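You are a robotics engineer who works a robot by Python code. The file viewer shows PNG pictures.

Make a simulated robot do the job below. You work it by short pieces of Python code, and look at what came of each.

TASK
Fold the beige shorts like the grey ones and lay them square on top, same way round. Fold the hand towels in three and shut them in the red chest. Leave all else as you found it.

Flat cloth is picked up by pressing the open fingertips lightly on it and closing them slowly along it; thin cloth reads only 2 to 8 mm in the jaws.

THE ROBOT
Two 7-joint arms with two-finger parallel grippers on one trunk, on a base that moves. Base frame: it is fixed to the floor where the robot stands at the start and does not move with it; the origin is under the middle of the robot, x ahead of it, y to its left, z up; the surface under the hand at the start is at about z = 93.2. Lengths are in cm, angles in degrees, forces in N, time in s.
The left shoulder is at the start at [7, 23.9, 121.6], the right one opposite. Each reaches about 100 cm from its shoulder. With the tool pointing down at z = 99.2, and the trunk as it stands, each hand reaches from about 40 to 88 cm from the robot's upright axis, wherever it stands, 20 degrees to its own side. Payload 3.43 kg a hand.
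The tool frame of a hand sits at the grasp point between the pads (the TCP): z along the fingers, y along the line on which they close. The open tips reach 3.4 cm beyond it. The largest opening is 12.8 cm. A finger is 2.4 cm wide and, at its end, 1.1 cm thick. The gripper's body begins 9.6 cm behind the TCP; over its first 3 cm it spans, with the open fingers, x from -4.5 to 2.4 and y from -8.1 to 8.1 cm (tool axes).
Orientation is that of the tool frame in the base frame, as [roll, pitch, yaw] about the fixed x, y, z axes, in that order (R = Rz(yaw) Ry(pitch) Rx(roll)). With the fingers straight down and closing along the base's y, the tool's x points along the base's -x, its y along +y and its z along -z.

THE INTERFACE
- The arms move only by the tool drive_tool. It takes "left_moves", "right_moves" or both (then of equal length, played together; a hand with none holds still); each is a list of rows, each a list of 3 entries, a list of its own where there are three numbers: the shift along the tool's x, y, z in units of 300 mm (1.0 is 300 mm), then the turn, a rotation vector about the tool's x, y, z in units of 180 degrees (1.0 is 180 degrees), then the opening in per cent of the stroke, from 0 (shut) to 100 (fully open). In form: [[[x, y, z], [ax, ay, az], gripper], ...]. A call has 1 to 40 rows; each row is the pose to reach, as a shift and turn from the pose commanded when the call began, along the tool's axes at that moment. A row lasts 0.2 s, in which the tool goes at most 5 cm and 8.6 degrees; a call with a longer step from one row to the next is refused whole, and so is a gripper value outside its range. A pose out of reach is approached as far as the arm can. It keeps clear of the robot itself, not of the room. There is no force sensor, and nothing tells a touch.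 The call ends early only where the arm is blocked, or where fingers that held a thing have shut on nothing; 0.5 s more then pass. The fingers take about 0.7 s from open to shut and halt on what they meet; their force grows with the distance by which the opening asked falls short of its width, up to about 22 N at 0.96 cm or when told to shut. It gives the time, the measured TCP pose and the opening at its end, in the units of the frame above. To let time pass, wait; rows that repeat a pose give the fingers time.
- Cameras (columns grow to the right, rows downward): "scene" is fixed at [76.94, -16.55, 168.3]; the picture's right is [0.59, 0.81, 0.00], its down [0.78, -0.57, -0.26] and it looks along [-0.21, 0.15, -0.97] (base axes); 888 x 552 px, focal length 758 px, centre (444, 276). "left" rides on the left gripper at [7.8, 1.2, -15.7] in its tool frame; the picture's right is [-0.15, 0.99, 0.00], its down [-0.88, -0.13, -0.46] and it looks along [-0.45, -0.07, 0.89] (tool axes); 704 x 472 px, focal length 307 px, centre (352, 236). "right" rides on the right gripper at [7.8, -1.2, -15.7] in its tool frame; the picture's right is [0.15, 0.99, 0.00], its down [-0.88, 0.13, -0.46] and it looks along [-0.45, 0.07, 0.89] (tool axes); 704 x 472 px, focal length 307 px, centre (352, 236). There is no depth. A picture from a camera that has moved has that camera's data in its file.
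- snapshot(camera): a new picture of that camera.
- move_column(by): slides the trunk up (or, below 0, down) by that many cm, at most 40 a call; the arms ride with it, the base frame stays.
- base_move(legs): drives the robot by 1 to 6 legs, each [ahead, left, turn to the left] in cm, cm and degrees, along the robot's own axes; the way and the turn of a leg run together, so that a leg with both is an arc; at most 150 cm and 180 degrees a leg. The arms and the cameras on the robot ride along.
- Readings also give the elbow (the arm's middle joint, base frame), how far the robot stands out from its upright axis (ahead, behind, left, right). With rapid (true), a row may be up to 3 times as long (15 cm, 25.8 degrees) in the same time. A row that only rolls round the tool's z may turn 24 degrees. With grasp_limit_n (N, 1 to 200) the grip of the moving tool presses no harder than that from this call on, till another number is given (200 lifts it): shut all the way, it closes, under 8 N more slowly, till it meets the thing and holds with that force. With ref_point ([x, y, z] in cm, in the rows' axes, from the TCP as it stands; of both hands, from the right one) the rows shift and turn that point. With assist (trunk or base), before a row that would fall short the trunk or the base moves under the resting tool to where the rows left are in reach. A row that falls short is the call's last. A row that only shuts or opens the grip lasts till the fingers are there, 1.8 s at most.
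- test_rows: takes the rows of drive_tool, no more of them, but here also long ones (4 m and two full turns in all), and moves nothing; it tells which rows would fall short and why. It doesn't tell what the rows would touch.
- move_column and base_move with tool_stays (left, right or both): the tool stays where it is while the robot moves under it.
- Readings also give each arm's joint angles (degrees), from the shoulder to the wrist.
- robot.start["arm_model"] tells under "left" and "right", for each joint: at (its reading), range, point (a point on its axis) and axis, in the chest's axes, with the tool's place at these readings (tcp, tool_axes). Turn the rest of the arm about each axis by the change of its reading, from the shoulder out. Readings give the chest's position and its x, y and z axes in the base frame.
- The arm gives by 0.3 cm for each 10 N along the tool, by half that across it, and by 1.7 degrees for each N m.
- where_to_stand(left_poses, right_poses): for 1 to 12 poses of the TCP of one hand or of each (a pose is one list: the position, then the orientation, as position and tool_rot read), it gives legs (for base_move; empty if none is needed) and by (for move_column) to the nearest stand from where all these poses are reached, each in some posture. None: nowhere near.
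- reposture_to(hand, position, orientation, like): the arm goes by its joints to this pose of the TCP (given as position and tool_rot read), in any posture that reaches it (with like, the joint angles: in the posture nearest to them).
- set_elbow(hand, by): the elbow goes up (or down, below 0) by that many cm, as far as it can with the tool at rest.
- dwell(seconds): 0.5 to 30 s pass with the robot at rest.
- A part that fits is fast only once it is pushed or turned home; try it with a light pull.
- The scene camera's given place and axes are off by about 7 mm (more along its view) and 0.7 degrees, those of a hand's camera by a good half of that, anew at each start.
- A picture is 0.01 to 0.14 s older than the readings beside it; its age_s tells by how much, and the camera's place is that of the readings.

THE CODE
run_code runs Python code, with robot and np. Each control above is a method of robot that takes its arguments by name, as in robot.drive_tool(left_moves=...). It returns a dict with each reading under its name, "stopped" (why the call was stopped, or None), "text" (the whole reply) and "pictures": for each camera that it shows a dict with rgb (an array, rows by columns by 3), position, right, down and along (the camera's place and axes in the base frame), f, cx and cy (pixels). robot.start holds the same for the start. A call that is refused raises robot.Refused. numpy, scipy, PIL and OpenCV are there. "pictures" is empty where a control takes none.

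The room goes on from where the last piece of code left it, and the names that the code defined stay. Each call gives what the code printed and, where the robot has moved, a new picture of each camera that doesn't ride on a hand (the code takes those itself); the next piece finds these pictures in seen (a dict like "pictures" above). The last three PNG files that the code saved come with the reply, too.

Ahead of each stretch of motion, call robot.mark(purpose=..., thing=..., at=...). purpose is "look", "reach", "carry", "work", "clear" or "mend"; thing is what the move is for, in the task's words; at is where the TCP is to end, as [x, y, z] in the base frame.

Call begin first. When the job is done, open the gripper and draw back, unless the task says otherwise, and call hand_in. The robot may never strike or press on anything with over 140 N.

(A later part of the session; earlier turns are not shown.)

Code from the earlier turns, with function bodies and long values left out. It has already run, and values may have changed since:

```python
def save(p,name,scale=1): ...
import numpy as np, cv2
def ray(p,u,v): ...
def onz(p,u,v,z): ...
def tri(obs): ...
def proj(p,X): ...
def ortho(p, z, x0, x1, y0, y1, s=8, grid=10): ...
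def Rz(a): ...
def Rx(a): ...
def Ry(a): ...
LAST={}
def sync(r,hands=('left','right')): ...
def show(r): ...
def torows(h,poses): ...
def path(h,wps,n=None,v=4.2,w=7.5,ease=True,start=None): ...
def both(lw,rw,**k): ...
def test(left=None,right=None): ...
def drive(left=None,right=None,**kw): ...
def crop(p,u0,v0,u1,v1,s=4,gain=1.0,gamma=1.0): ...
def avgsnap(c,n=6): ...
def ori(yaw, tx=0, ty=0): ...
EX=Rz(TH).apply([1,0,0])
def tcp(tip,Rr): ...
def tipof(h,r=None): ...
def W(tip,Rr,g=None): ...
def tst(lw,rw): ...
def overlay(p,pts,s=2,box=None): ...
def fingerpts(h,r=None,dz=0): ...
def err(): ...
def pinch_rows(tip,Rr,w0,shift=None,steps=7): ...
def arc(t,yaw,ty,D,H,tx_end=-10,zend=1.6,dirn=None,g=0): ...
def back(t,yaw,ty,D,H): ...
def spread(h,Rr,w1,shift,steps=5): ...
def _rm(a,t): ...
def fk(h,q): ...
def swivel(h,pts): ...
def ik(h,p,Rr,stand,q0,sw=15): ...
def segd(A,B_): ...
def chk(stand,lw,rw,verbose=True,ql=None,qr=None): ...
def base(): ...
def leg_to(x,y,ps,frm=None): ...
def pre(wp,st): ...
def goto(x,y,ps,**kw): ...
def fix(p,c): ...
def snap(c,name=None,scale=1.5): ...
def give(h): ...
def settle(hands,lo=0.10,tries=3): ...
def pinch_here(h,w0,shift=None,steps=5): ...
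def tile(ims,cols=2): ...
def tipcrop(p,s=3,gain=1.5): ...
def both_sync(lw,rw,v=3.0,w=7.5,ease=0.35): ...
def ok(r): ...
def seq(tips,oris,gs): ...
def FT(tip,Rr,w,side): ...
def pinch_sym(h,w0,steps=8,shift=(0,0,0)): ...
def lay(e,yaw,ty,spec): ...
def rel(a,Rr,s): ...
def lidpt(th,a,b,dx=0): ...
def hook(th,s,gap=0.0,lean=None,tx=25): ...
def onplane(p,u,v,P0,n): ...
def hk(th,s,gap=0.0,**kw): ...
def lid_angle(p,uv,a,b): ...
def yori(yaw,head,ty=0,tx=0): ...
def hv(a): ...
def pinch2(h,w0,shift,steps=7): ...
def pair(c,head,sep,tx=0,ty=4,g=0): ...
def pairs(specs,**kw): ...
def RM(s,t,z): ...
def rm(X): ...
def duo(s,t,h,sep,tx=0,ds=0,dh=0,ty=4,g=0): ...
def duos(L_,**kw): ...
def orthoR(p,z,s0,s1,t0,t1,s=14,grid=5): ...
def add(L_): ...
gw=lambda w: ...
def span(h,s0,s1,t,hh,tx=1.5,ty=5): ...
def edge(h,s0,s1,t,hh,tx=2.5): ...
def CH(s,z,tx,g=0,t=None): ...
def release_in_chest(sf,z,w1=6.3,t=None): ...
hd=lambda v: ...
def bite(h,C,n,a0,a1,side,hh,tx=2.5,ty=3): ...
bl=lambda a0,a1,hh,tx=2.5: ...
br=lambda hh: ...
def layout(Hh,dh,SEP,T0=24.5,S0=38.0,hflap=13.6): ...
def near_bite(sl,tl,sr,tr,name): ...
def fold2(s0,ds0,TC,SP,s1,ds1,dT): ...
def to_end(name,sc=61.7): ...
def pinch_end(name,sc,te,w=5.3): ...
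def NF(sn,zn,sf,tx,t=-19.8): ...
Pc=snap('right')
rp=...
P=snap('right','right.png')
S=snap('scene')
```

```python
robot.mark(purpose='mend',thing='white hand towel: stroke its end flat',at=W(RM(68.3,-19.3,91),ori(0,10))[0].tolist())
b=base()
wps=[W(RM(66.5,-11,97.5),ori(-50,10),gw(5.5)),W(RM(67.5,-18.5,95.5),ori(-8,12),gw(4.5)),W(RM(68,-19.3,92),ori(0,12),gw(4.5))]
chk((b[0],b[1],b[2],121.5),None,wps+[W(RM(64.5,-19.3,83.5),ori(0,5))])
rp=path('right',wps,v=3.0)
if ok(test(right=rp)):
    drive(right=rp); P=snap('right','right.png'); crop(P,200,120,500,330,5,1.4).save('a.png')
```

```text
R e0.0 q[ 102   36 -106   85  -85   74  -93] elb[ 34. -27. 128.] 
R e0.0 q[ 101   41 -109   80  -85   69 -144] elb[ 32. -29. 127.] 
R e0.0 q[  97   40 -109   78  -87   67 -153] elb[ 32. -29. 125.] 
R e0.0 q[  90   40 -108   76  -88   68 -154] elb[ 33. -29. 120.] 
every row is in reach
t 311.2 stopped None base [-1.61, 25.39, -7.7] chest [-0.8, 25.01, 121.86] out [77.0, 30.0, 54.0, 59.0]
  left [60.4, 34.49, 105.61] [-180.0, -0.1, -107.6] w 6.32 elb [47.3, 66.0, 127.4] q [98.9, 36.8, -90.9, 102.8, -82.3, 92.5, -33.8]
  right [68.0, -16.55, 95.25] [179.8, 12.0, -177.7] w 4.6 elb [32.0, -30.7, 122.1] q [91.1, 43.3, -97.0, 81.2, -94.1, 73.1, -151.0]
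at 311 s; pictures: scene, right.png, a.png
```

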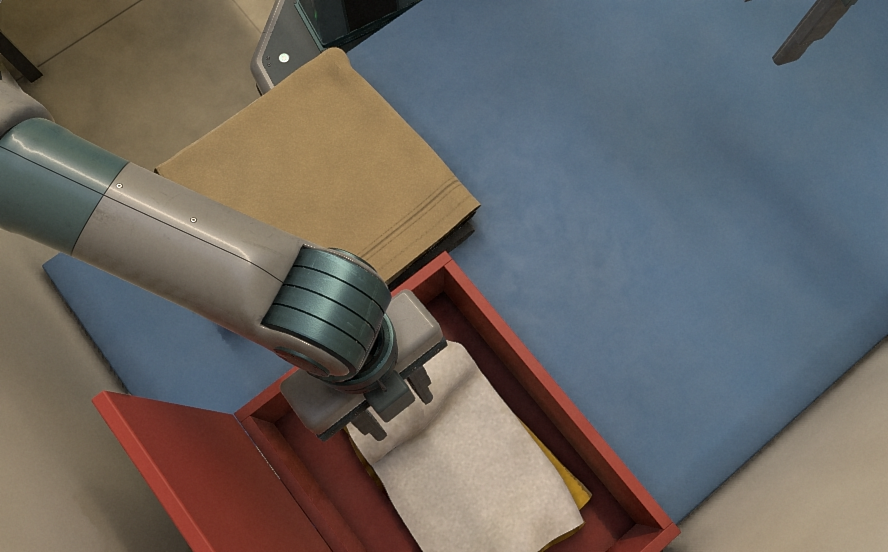

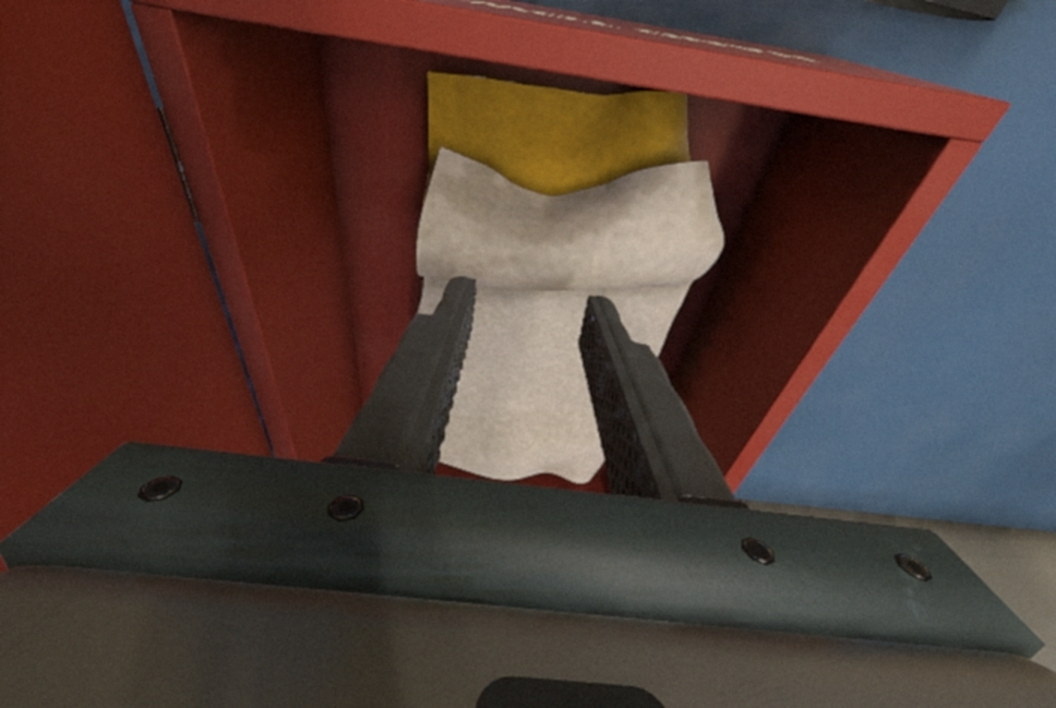

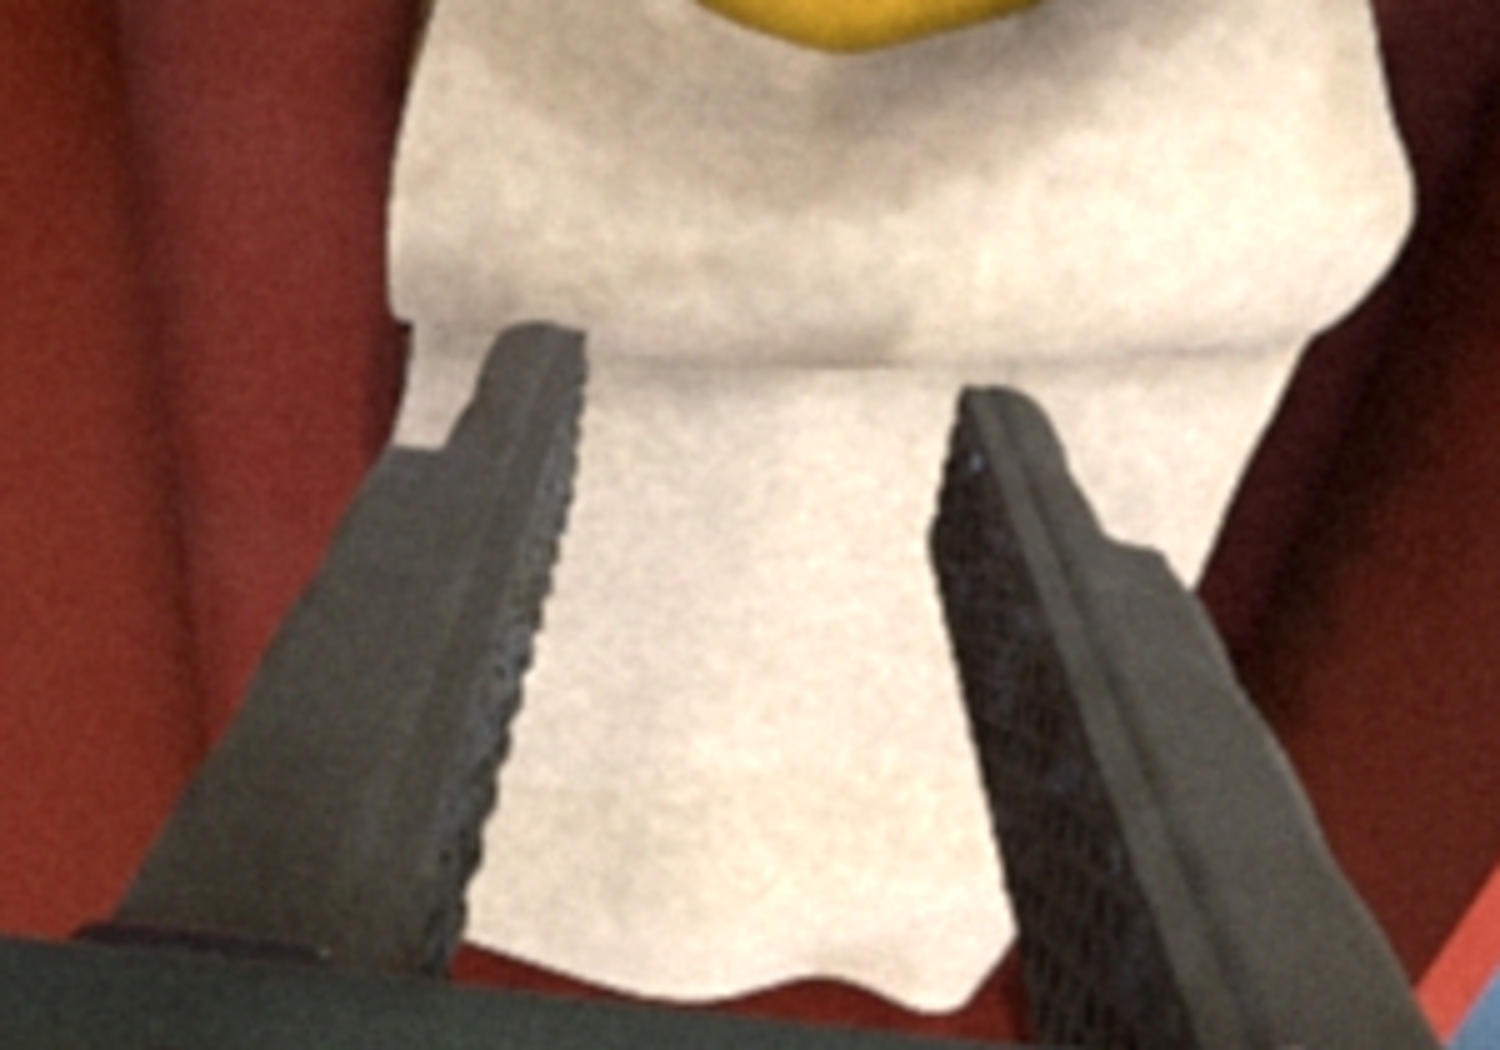

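```python
P2=P
tile([orthoR(p,z,58,76,-29,-6,s=22) for z in (84,86,88) for p in (S,P2)],2).save('a.png')
crop(P2,270,40,500,220,6,1.4).save('b.png')
b=base()
chk((b[0],b[1],b[2],121.5),None,[W(RM(s,-19.3,z),ori(0,tx)) for s,z,tx in ((68,92,12),(68.3,88,2),(68.3,85.5,0),(66.3,84.6,-2),(64.3,84,-4),(64.3,92,-4))])
```

```text
R e0.0 q[  96   41 -107   78  -88   68 -153] elb[ 32. -29. 125.] 
R e0.0 q[  92   33 -107   63  -82   75 -162] elb[ 36. -25. 122.] 
R e0.0 q[  89   31 -107   58  -81   76 -164] elb[ 37. -24. 120.] 
R e0.0 q[  89   33 -107   62  -82   77 -162] elb[ 36. -25. 120.] 
R e0.0 q[  89   34 -107   65  -82   78 -161] elb[ 36. -26. 120.] 
R e0.0 q[  96   35 -108   67  -78   83 -160] elb[ 35. -26. 125.]
at 311 s; pictures: a.png, b.png
```

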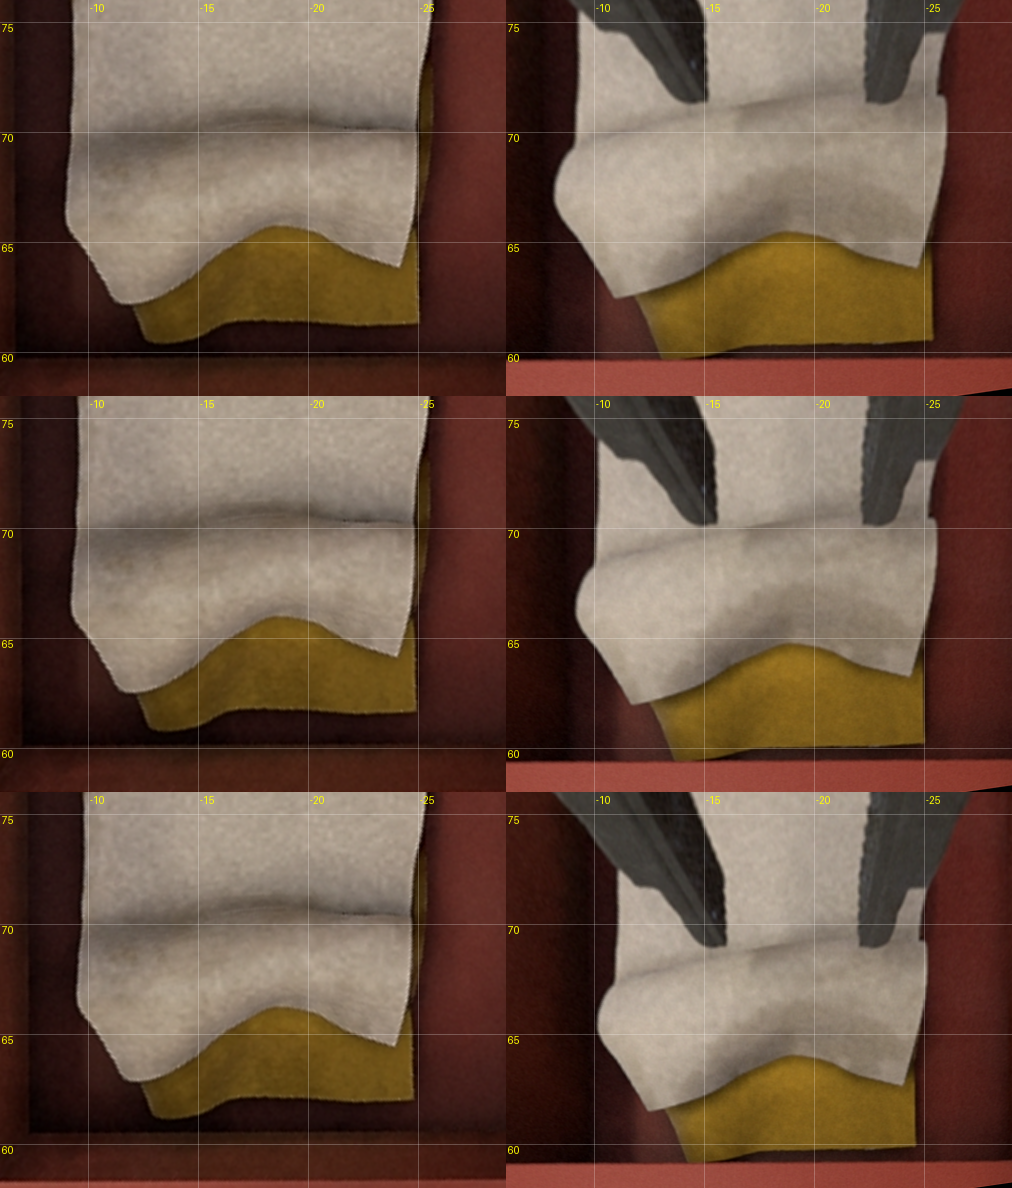

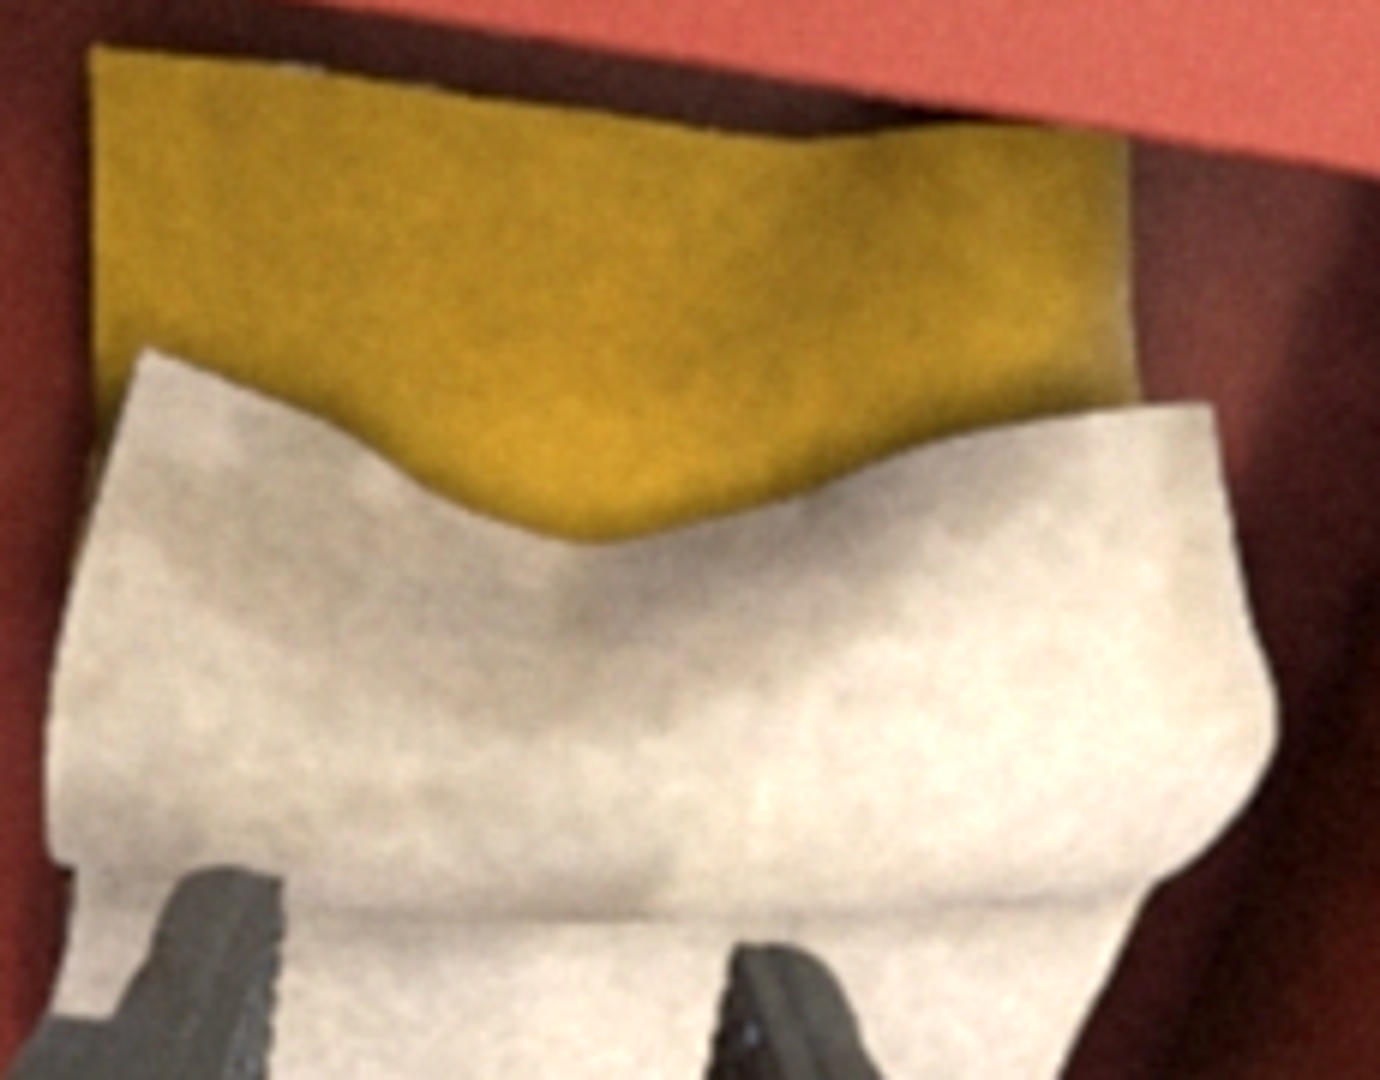

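```python
def SK(s,z,tx,w=4.5,t=-19.3): return W(RM(s,t,z),ori(0,tx),gw(w))
rp=path('right',[SK(68.5,88,2),SK(68.4,86,0),SK(68.1,84.9,0)],v=1.8)+[SK(67.4,84.6,-0.5),SK(66.6,84.4,-1)]
drive(right=rp); P=snap('right'); S=snap('scene'); print(give('right'))
crop(P,180,20,560,280,4,1.4).save('b.png')
```

```text
t 313.7 stopped None base [-1.61, 25.39, -7.7] chest [-0.82, 25.05, 121.9] out [79.0, 30.0, 54.0, 54.0]
  left [60.4, 34.52, 105.6] [-180.0, -0.1, -107.6] w 6.32 elb [47.3, 66.0, 127.5] q [98.8, 36.8, -90.9, 102.8, -82.3, 92.5, -33.9]
  right [67.44, -16.53, 87.98] [179.9, -0.7, -177.7] w 4.45 elb [35.7, -26.5, 119.0] q [86.2, 35.6, -99.8, 66.5, -87.8, 78.2, -159.0]
0.1805178364682689
at 314 s; pictures: scene, b.png
```

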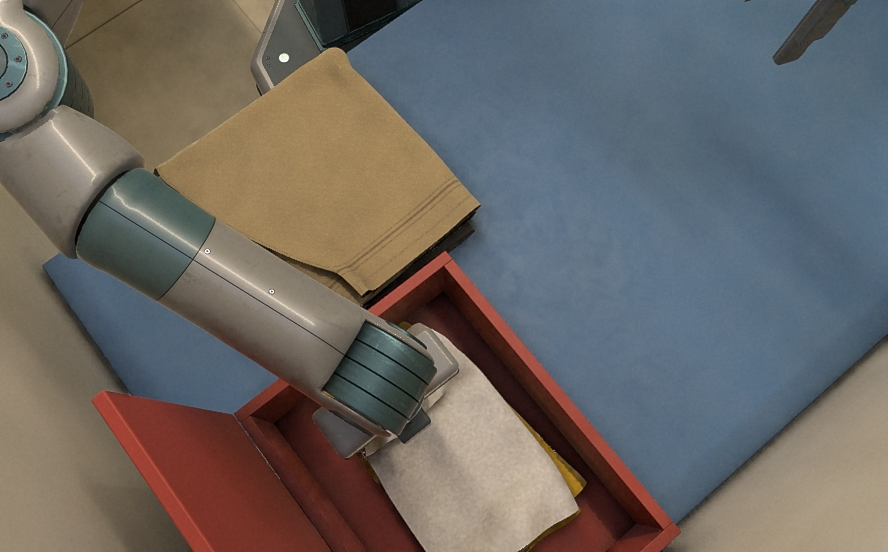

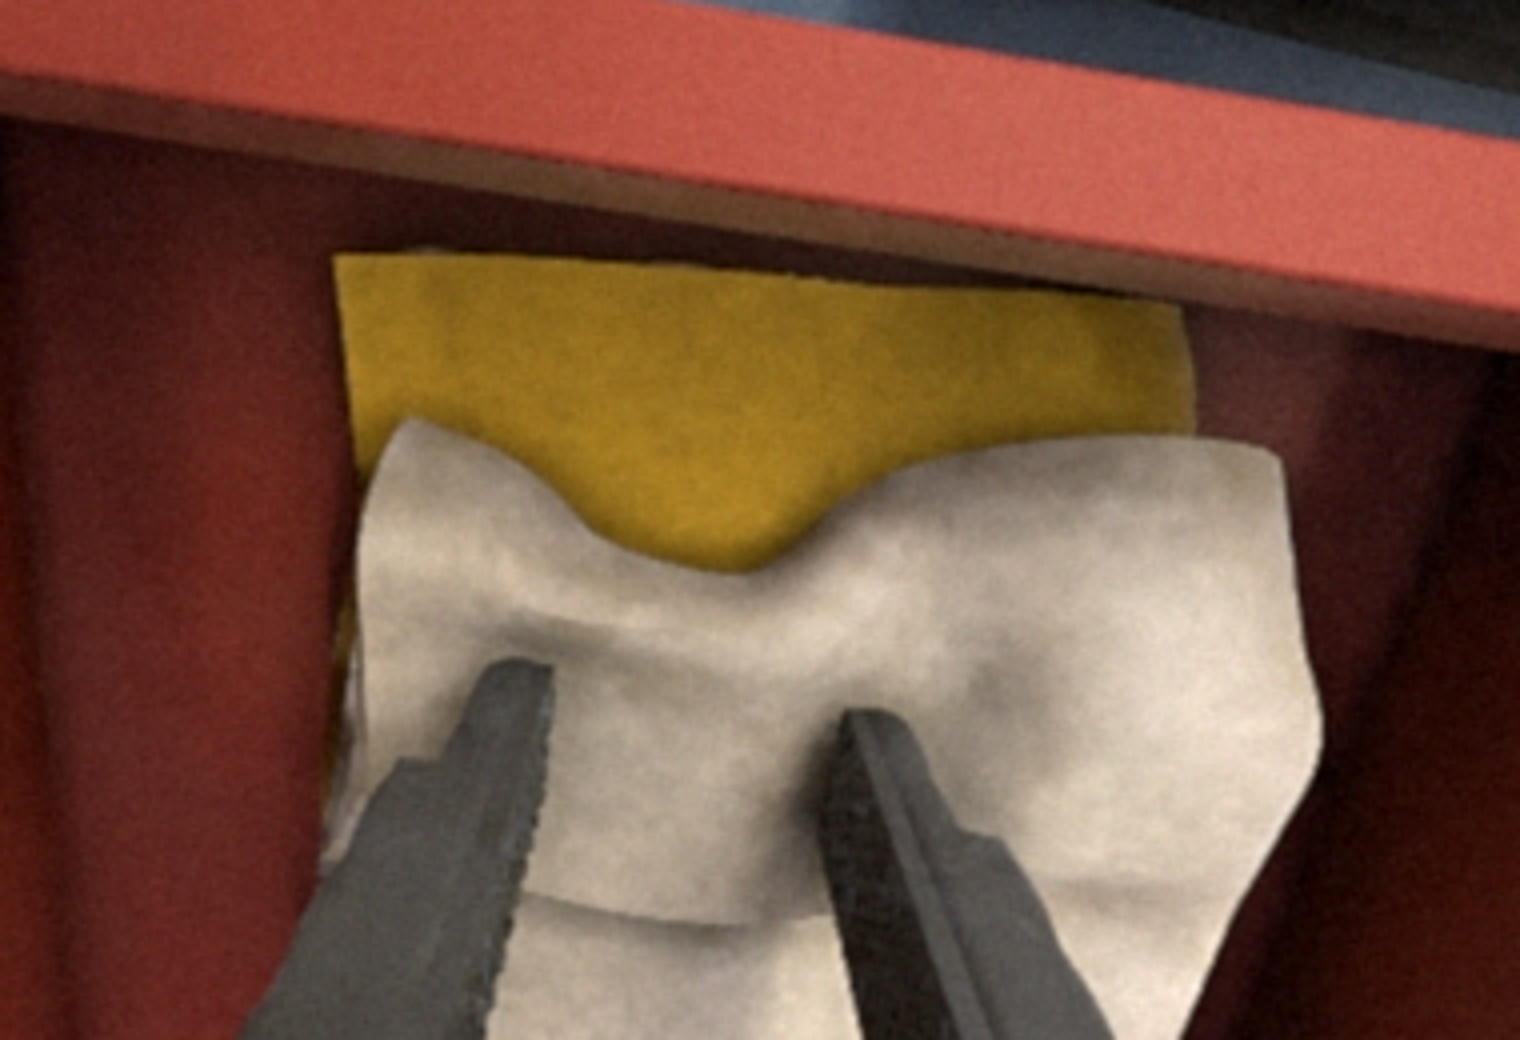

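```python
TL=20
def TE(s,z,tx,g=0,t=None): return W(RM(s,TL if t is None else t,z),ori(-90,tx),g)
am=robot.start['arm_model']['right']; print([j['range'] for j in am['joints']] if 'joints' in am else am)
wps=[TE(52,116,20),TE(52,103,20),TE(40,91,8),TE(31,81,0),TE(28,86,15),TE(22,84,40),TE(22.5,80,50),TE(25.5,80,50),TE(28,86,50),TE(38,102,30),TE(50,116,20)]
for st in [(-20,55,-15),(-25,50,-10),(-15,65,-25),(-28,45,0),(-22,60,-10)]:
    print(st); chk((*st,121.2),None,wps,qr=[100,35,-100,80,-88,80,-60])
snap('left','left.png')
```

```text
{'at': [100.16, 13.37, -88.54, 63.15, -83.02, 97.67, -129.64], 'range': [[-66.0, 170.0], [-23.0, 147.0], [-147.0, 147.0], [2.0, 144.0], [-164.0, 164.0], [-115.0, 115.0], [-172.0, 172.0]], 'point': [[6.39, -16.36, 0.06], [6.39, -23.98, 0.06], [18.68, -26.95, 2.33], [48.1, -30.71, 7.84], [57.35, -24.6, 9.76], [71.79, -7.13, 12.95], [71.84, -7.13, 7.45]], 'axis': [[0.0, -1.0, -0.0003], [0.1814, 0.0003, -0.9834], [0.9568, -0.2313, 0.1764], [-0.1871, -0.025, 0.982], [0.6309, 0.7632, 0.1396], [-0.7702, 0.6378, -0.0067], [0.0091, 0.0005, -1.0]], 'slides': [False, False, False, False, False, False, False], 'tcp': [72.01, -7.12, -10.65], 'tool_axes': [[-1.0, -0.0003, -0.0091], [-0.0003, 1.0, 0.0005], [0.0091, 0.0005, -1.0]]}
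(-20, 55, -15)
R e0.0 q[ 114   24 -102   73  -78   77  -59] elb[ 12.   6. 137.] 
R e0.0 q[ 105   27 -106   81  -87   68  -53] elb[ 13.   4. 131.] 
R e0.0 q[  99   34 -109   97  -90   70  -44] elb[ 11.   0. 126.] 
R e0.0 q[  90   37 -111  105  -96   70  -39] elb[  9.  -2. 120.] 
R e0.0 q[  94   47 -112  125 -113   66  -24] elb[  3.  -6. 122.] 
R e2.2 q[  69   62 -104  141 -161   65  -11] elb[ -9. -10. 112.] 
R e0.0 q[ -12   19   -4  140 -161   74  -87] elb[-28.  18.  81.] 
R e0.1 q[  -8   12   -1  137 -161   78  -94] elb[-24.  22.  79.] 
R e0.0 q[  10   40  -27  140 -161   78  -56] elb[-18.   2.  89.] 
R e0.0 q[  81   45  -72  120 -114   86  -36] elb[  4.  -5. 117.] 
R e0.0 q[113  27 -99  79 -81  80 -56] elb[ 11.   5. 137.] 
(-25, 50, -10)
R e0.0 q[ 113   22 -103   67  -79   78  -58] elb[ 12.   6. 137.] 
R e0.0 q[ 104   24 -106   75  -87   69  -52] elb[ 13.   4. 131.] 
R e0.0 q[  98   32 -108   92  -89   70  -42] elb[ 11.  -1. 126.] 
R e0.0 q[  89   35 -111  100  -94   70  -37] elb[ 10.  -3. 120.] 
R e0.0 q[  94   44 -111  121 -112   67  -19] elb[  5.  -8. 123.] 
R e1.2 q[  71   55 -105  141 -161   74   -3] elb[ -4. -12. 112.] 
R e1.9 q[  -9  -10   14  138 -161   83 -117] elb[-25.  32.  79.] 
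R e2.5 q[  -6    3    4  135 -161   80 -101] elb[-24.  23.  78.] 
R e1.6 q[  17   39  -31  138 -161   82  -51] elb[-15.  -2.  89.] 
R e0.0 q[  76   41  -64  116 -118   93  -35] elb[  6.  -6. 114.] 
R e0.0 q[112  25 -98  72 -83  81 -55] elb[ 12.   4. 136.] 
(-15, 65, -25)
R e0.0 q[ 113   22 -102   69  -75   76  -71] elb[ 10.  13. 137.] 
R e0.0 q[ 105   24 -105   77  -83   66  -65] elb[ 10.  11. 131.] 
R e0.0 q[  98   32 -109   93  -88   69  -58] elb[  6.   6. 126.] 
R e0.0 q[  90   37 -111  100  -94   70  -54] elb[  4.   4. 120.] 
R e0.0 q[  94   49 -112  119 -108   62  -42] elb[ -5.   0. 122.] 
R e0.0 q[  75   68 -108  138 -155   50  -25] elb[-19.  -2. 116.] 
R e0.0 q[  10   62  -43  133 -161   47  -48] elb[-29.   5. 100.] 
R e0.0 q[  20   61  -51  130 -161   48  -45] elb[-25.   4. 100.] 
R e0.0 q[  56   65  -85  133 -161   49  -28] elb[-19.  -1. 110.] 
R e0.0 q[ 105   47 -104  115 -103   61  -44] elb[ -4.   1. 129.] 
R e0.0 q[ 114   25 -102   74  -75   76  -69] elb[  8.  11. 137.] 
(-28, 45, 0)
R e0.0 q[ 115   29 -105   71  -80   79  -52] elb[ 14.   3. 137.] 
R e0.0 q[ 106   32 -108   78  -89   69  -46] elb[ 15.   1. 131.] 
R e0.0 q[  99   38 -110   95  -91   71  -36] elb[ 14.  -3. 126.] 
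R e0.0 q[  90   41 -111  103  -95   70  -30] elb[ 13.  -5. 120.] 
R e0.0 q[  94   49 -112  124 -113   69  -12] elb[  9.  -9. 122.] 
R e2.6 q[  61   57  -94  141 -161   82   -2] elb[  1. -13. 108.] 
R e3.3 q[  -9  -20   25  140 -161   81 -124] elb[-25.  34.  81.] 
R e4.0 q[  -5  -20   26  137 -161   81 -125] elb[-22.  34.  80.] 
R e3.0 q[  33   53  -54  140 -161   84  -24] elb[ -4. -12.  99.] 
R e0.0 q[  78   47  -68  119 -118   93  -27] elb[ 10.  -8. 116.] 
R e0.0 q[112  32 -98  76 -86  84 -49] elb[ 14.   1. 135.] 
(-22, 60, -10)
R e0.0 q[ 116   32 -107   71  -77   77  -65] elb[ 11.   9. 137.] 
R e0.0 q[ 107   35 -109   79  -85   67  -59] elb[ 11.   7. 131.] 
R e0.0 q[ 100   43 -111   95  -89   69  -51] elb[  8.   3. 126.] 
R e0.0 q[  90   47 -111  103  -95   69  -46] elb[  6.   1. 120.] 
R e0.0 q[  95   58 -113  122 -111   64  -33] elb[ -1.  -3. 122.] 
R e0.4 q[  69   74 -104  141 -161   58  -14] elb[-14.  -7. 115.] 
R e0.0 q[ -15   46   -9  137 -161   60  -61] elb[-29.   6.  91.] 
R e0.0 q[  -8   47  -15  134 -161   61  -58] elb[-26.   5.  91.] 
R e0.0 q[  17   64  -41  137 -161   62  -35] elb[-18.  -3. 102.] 
R e0.0 q[  85   57  -76  118 -111   80  -41] elb[  0.  -3. 120.] 
R e0.0 q[ 115   35 -103   77  -80   79  -62] elb[ 10.   8. 136.]
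at 314 s; pictures: left.png
```

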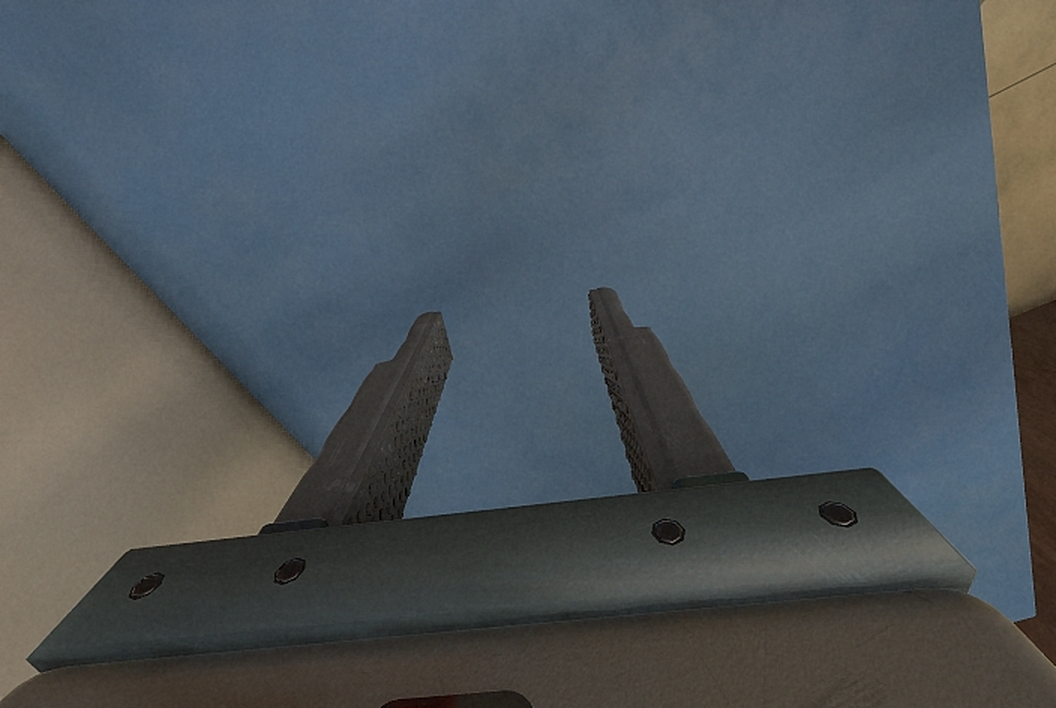

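```python
wps=[TE(50,103,20),TE(31,81,0),TE(22.5,81,45),TE(25.5,81,45),TE(38,102,30)]
for st in [(-42,45,0),(-35,60,-15),(-30,70,-25),(-20,82,-35),(-35,68,-20),(-40,55,-10)]:
    print(st); chk((*st,121.2),None,wps,qr=[100,35,-100,80,-88,80,-60])
pics={n:v for n,v in globals().items() if isinstance(v,dict) and 'rgb' in v and 'along' in v}
for n,v in pics.items(): print(n,np.round(v['position']),np.round(v['along'],2),v['rgb'].shape[1])
```

```text
(-42, 45, 0)
R e0.0 q[  98   12 -104   30  -80   72  -75] elb[  7.  15. 127.] 
R e0.0 q[  87   29 -108   69  -85   71  -52] elb[  4.   3. 119.] 
R e0.6 q[  57   52  -84  122 -161   70  -11] elb[-11. -10. 106.] 
R e0.0 q[  73   49 -104  117 -161   64    0] elb[ -6.  -9. 112.] 
R e0.0 q[ 103   38 -105   90 -104   64  -35] elb[ -0.  -3. 129.] 
(-35, 60, -15)
R e0.0 q[  97    5 -103   23  -75   72  -90] elb[  6.  23. 126.] 
R e0.0 q[  87   25 -108   66  -84   72  -66] elb[ -0.  10. 118.] 
R e0.0 q[  72   55 -103  118 -160   50  -14] elb[-18.  -3. 112.] 
R e0.0 q[  77   51 -109  114 -158   47  -12] elb[-15.  -2. 114.] 
R e0.0 q[ 103   35 -105   87  -97   58  -51] elb[ -6.   5. 129.] 
(-30, 70, -25)
R e1.1 q[  95   -3  -86   10  -88   75 -105] elb[  7.  32. 125.] 
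R e0.0 q[  86   21 -106   59  -84   73  -79] elb[ -2.  17. 117.] 
R e0.0 q[  71   55 -100  111 -149   37  -33] elb[-25.   5. 112.] 
R e0.0 q[  77   51 -107  106 -148   35  -29] elb[-21.   5. 114.] 
R e0.0 q[ 102   32 -104   80  -90   56  -67] elb[ -9.  12. 128.] 
(-20, 82, -35)
R e0.9 q[  95   -2  -85   10  -86   76 -116] elb[  9.  38. 125.] 
R e0.0 q[  85   21 -105   56  -84   74  -93] elb[ -2.  25. 117.] 
R e0.0 q[  73   58 -100  102 -122   25  -67] elb[-28.  16. 113.] 
R e0.0 q[  77   54 -104   98 -122   23  -65] elb[-25.  16. 114.] 
R e0.0 q[ 102   33 -105   77  -81   54  -85] elb[-10.  20. 128.] 
(-35, 68, -20)
R e2.7 q[  94    0  -76   10  -99   73 -103] elb[  4.  32. 125.] 
R e0.0 q[  84   20 -104   51  -84   75  -81] elb[ -2.  18. 117.] 
R e0.0 q[  71   55  -99  109 -149   39  -30] elb[-24.   3. 112.] 
R e0.0 q[  77   51 -106  104 -148   36  -26] elb[-21.   4. 114.] 
R e0.0 q[ 101   32 -104   75  -90   56  -67] elb[ -9.  12. 128.] 
(-40, 55, -10)
R e1.3 q[ 95   1 -86  10 -92  74 -93] elb[  5.  26. 125.] 
R e0.0 q[  86   23 -106   60  -85   73  -66] elb[ -0.  10. 117.] 
R e0.0 q[  73   51 -105  116 -160   54   -9] elb[-16.  -6. 112.] 
R e0.0 q[  78   48 -109  111 -158   50   -7] elb[-13.  -4. 114.] 
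R e0.0 q[ 102   33 -105   82  -98   60  -49] elb[ -5.   3. 129.] 
P [ 60. -18. 104.] [ 0.44  0.08 -0.9 ] 704
p [ 36.  52. 118.] [ 0.05  0.45 -0.89] 704
S [ 77. -17. 168.] [-0.21  0.15 -0.97] 888
L [ 53.  12. 131.] [ 0.45 -0.07 -0.89] 704
R [ 65.  -8. 126.] [ 0.45  0.07 -0.89] 704
L1 [ 52.  24. 138.] [ 0.11  0.7  -0.71] 704
S1 [ 77. -17. 168.] [-0.21  0.15 -0.97] 888
S2 [ 77. -17. 168.] [-0.21  0.15 -0.97] 888
L2 [ 45.  63. 138.] [ 0.07  0.7  -0.71] 704
R2 [ 61.  32. 126.] [ 0.44  0.09 -0.89] 704
R3 [ 39.  33. 106.] [ 0.1  -0.78 -0.62] 704
L3 [ 36.  52. 118.] [ 0.05  0.45 -0.89] 704
R4 [ 34.  14. 104.] [ 0.08 -0.35 -0.93] 704
L4 [ 33.  25. 104.] [ 0.05  0.36 -0.93] 704
R5 [ 68.  15. 102.] [-0.07 -0.36 -0.93] 704
L5 [ 68.  27. 102.] [-0.11  0.35 -0.93] 704
R6 [ 33.  14. 106.] [ 0.08 -0.35 -0.93] 704
L6 [ 33.  26. 106.] [ 0.05  0.36 -0.93] 704
L7 [ 60.  56. 104.] [ 0.73 -0.04 -0.68] 704
R7 [ 24.  63. 108.] [ 0.45  0.08 -0.89] 704
L8 [61. 57. 96.] [ 0.73 -0.04 -0.68] 704
R8 [24. 62. 99.] [ 0.45  0.08 -0.89] 704
L9 [ 15.  -7. 110.] [ 0.42  0.37 -0.83] 704
R9 [ 15. -17. 110.] [ 0.45 -0.33 -0.83] 704
p_ [ 31.  73. 151.] [ 0.62 -0.07 -0.78] 704
S9 [ 77. -17. 168.] [-0.21  0.15 -0.97] 888
R10 [ 70.  21. 107.] [-0.   -0.83 -0.56] 704
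S10 [ 77. -17. 168.] [-0.21  0.15 -0.97] 888
P0 [ 66.  -9. 102.] [ 0.12 -0.45 -0.89] 704
Ra [ 51.  21. 105.] [ 0.13 -0.38 -0.91] 704
Rb [ 66.  22. 102.] [ 0.04 -0.39 -0.92] 704
S11 [ 77. -17. 168.] [-0.21  0.15 -0.97] 888
Rc [ 76. -23. 134.] [-0.02 -0.16 -0.99] 704
La [ 50.  32. 105.] [ 0.1   0.39 -0.91] 704
Lb [ 65.  32. 102.] [ 0.    0.39 -0.92] 704
Sa [ 77. -17. 168.] [-0.21  0.15 -0.97] 888
Rr_ [ 53.  18. 100.] [ 0.45  0.08 -0.89] 704
L_ [ 49.  40. 121.] [ 0.13  0.43 -0.89] 704
Pw [ 65.  -7. 116.] [ 0.15 -0.45 -0.88] 704
Sw [ 77. -17. 168.] [-0.21  0.15 -0.97] 888
Pa [ 66.  -7. 104.] [ 0.09 -0.45 -0.89] 704
Pb [ 68.  -7. 104.] [ 0.08 -0.45 -0.89] 704
Pc [ 66.  -9. 102.] [ 0.12 -0.45 -0.89] 704
P2 [ 57. -18. 109.] [ 0.62  0.09 -0.78] 704
at 314 s; pictures: none, as the robot has not moved
```

```python
robot.mark(purpose='mend',thing='white hand towel: take it out to lay it again flat',at=CH(68,84.8,0)[0].tolist())
rp=path('right',[SK(67.3,87,-1),W(RM(67.5,-18.5,90),ori(-40,-1),gw(6)),CH(67.5,90,0,gw(7.2))],v=2.8)
if ok(test(right=rp)):
    drive(right=rp); P=snap('right'); S=snap('scene')
    tile([orthoR(S,85,55,97,-35,0,s=18),orthoR(P,85,55,97,-35,0,s=18)],2).save('a.png')
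    crop(P,200,20,620,320,3,1.3).save('b.png')
```

```text
every row is in reach
t 317.8 stopped None base [-1.61, 25.39, -7.7] chest [-0.77, 25.04, 121.92] out [81.0, 30.0, 54.0, 54.0]
  left [60.42, 34.51, 105.59] [-180.0, -0.1, -107.6] w 6.32 elb [47.3, 66.0, 127.5] q [98.8, 36.8, -90.9, 102.9, -82.3, 92.5, -33.8]
  right [68.18, -14.78, 93.34] [180.0, 0.0, 92.5] w 7.29 elb [36.2, -26.1, 122.2] q [91.4, 34.9, -100.7, 68.5, -85.5, 81.0, -66.9]
at 318 s; pictures: scene, a.png, b.png
```

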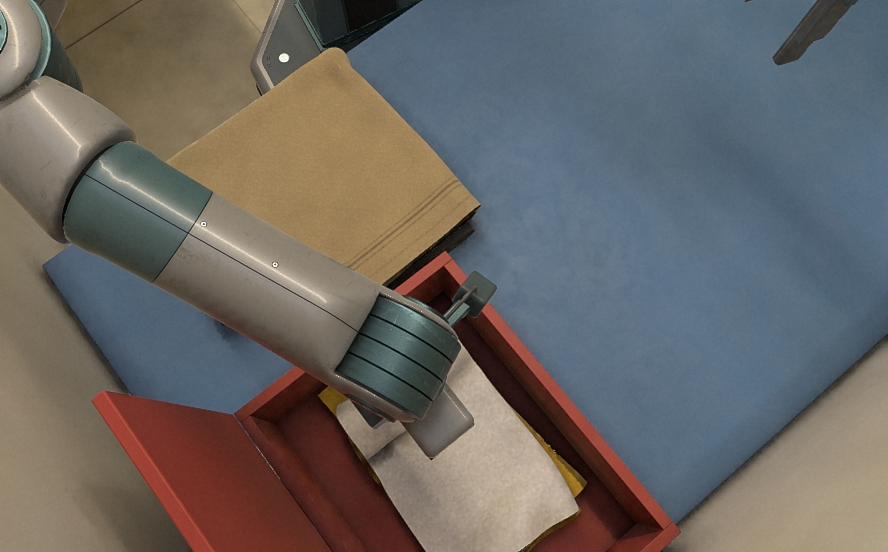

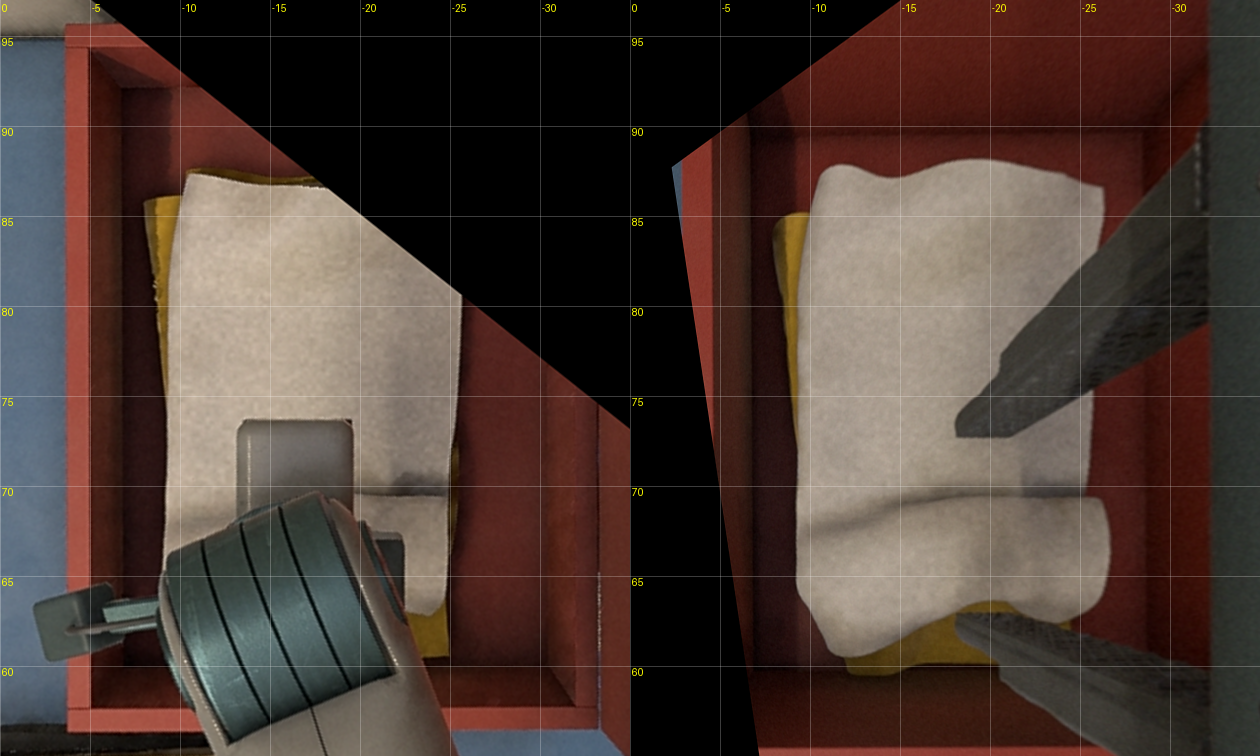

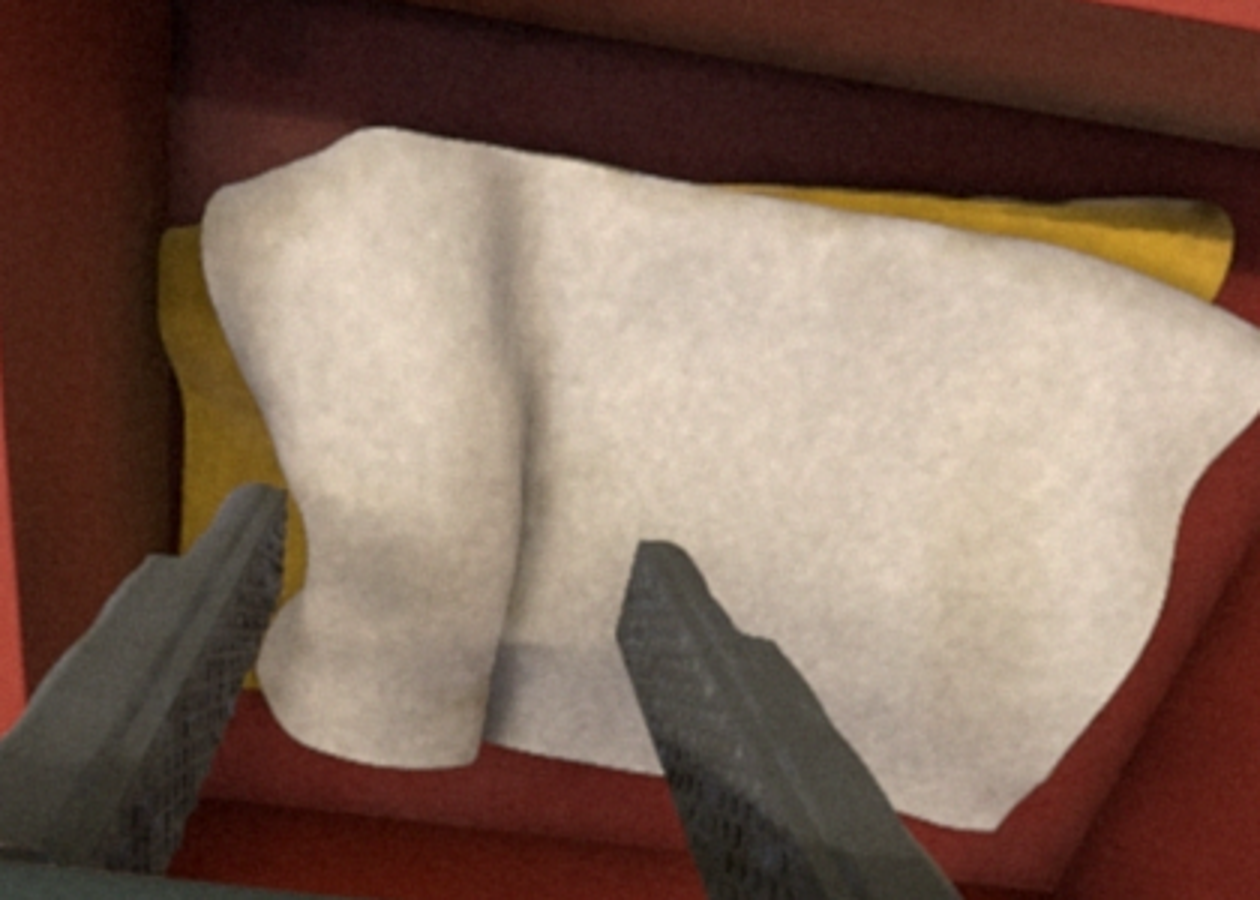

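```python
TCH=-17.2
drive(right=path('right',[CH(66.5,87,-3,gw(8.0)),CH(66.5,84.1,-3,gw(8.0))],v=2.2))
drive(right=pinch2('right',8.0,EX*1.6,steps=6)); Pb=snap('right')
crop(Pb,200,20,620,320,3,1.3).save('b.png')
if 0.9<LAST['right_width']<1.8 if 'right_width' in LAST else True:
    pass
print([k_ for k_ in LAST.keys()])
```

```text
t 319.1 stopped None base [-1.61, 25.39, -7.7] chest [-0.77, 25.05, 121.93] out [81.0, 30.0, 54.0, 53.0]
  left [60.41, 34.52, 105.6] [-180.0, -0.1, -107.6] w 6.32 elb [47.3, 66.0, 127.5] q [98.8, 36.8, -90.9, 102.9, -82.4, 92.5, -33.8]
  right [67.29, -14.46, 87.47] [-177.2, 0.0, 92.5] w 8.0 elb [36.8, -25.1, 119.1] q [86.6, 33.3, -101.5, 65.8, -86.1, 79.0, -67.9]
t 321.5 stopped None base [-1.61, 25.39, -7.7] chest [-0.76, 25.05, 121.92] out [82.0, 30.0, 54.0, 51.0]
  left [60.42, 34.53, 105.59] [-180.0, -0.1, -107.6] w 6.32 elb [47.3, 66.0, 127.5] q [98.8, 36.8, -90.9, 102.9, -82.3, 92.5, -33.8]
  right [68.91, -14.36, 87.5] [-177.2, -0.1, 92.5] w 1.56 elb [37.9, -23.6, 118.79] q [86.2, 30.8, -101.0, 60.6, -85.6, 79.5, -70.6]
['stopped', 'text', 'time', 'left_position', 'left_tool_rot', 'left_gripper_width', 'left_joint angles', 'left_elbow', 'right_position', 'right_tool_rot', 'right_gripper_width', 'right_joint angles', 'right_elbow', 'trunk travel left (down, up)', 'robot x, y, heading', 'stands out', 'chest position', 'chest axes', 'pictures', 'arm_model', "left joints allow a turn about the tool's z of", "right joints allow a turn about the tool's z of"]
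at 321 s; pictures: scene, b.png
```

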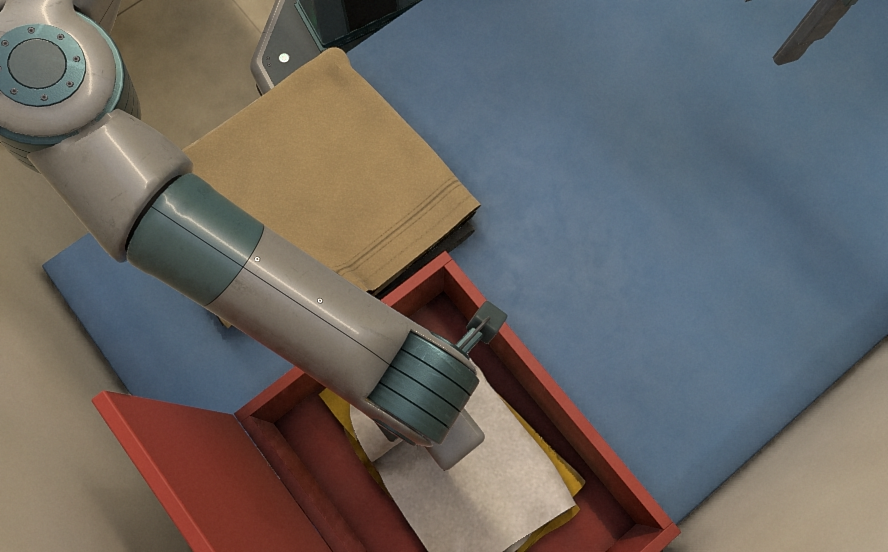

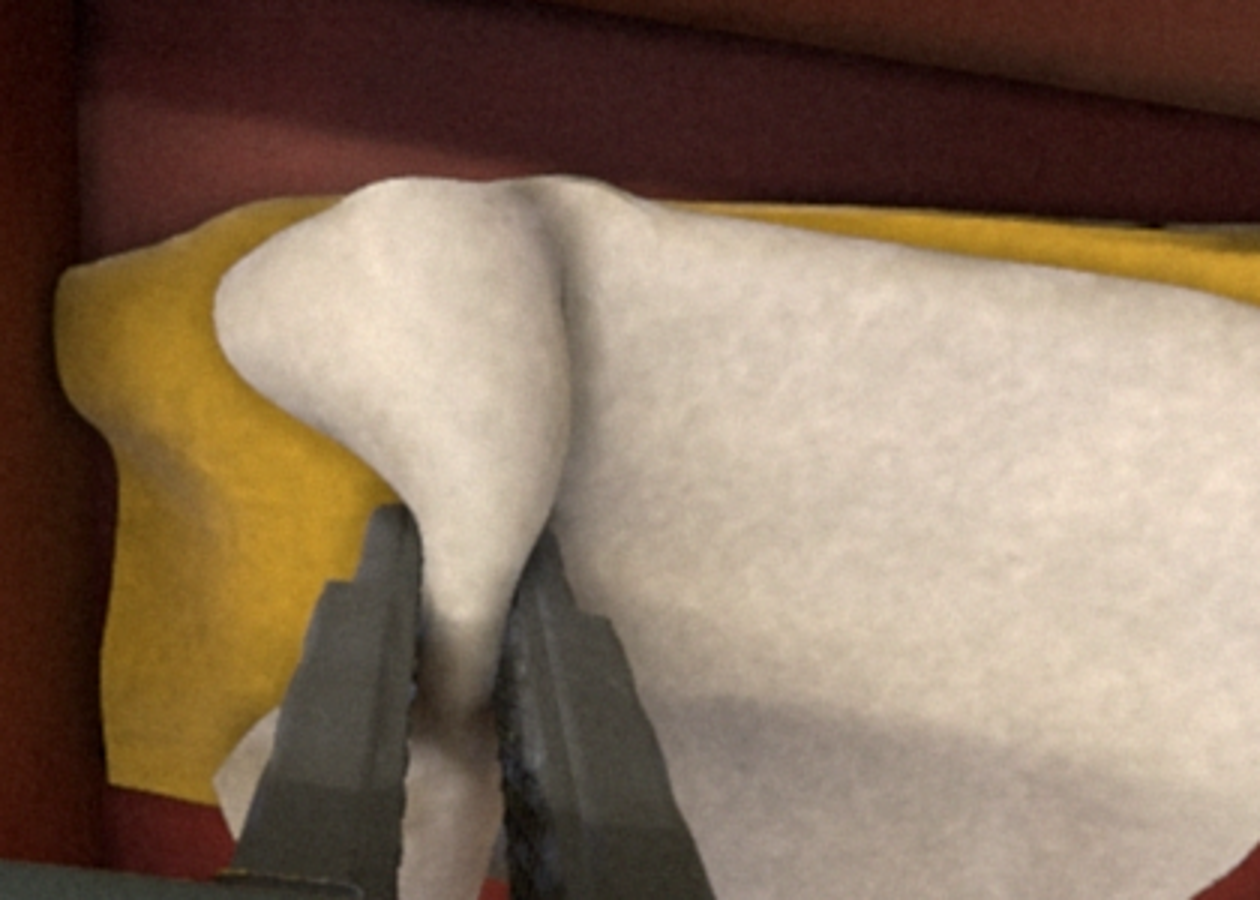

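```python
robot.mark(purpose='mend',thing='white hand towel: carry it to the table edge',at=TE(31,81,0)[0].tolist())
rp=path('right',[CH(69.8,89,0,0),CH(75.5,98,12,0),CH(79,108,25,0),CH(77,117,25,0),W(RM(70,-2,117.5),ori(-80,22),0)],v=3.2)
lp=path('left',[W((48,54,106),ori(150,0,0),50)],n=len(rp))
if ok(test(lp,rp)):
    drive(lp,rp); snap('scene','scene.png'); snap('left','left.png')
```

```text
every row is in reach
t 326.0 stopped None base [-1.61, 25.39, -7.7] chest [-0.86, 25.19, 121.9] out [76.0, 30.0, 70.0, 50.0]
  left [47.98, 54.09, 109.37] [179.7, -0.3, -27.9] w 6.32 elb [31.9, 83.7, 127.7] q [107.7, 68.0, -91.2, 127.1, -75.6, 97.6, 39.8]
  right [68.67, 0.94, 120.63] [158.1, 3.7, 101.6] w 1.52 elb [35.5, -22.8, 136.5] q [112.4, 30.2, -93.5, 86.7, -87.4, 83.5, -52.8]
at 327 s; pictures: scene, scene.png, left.png
```

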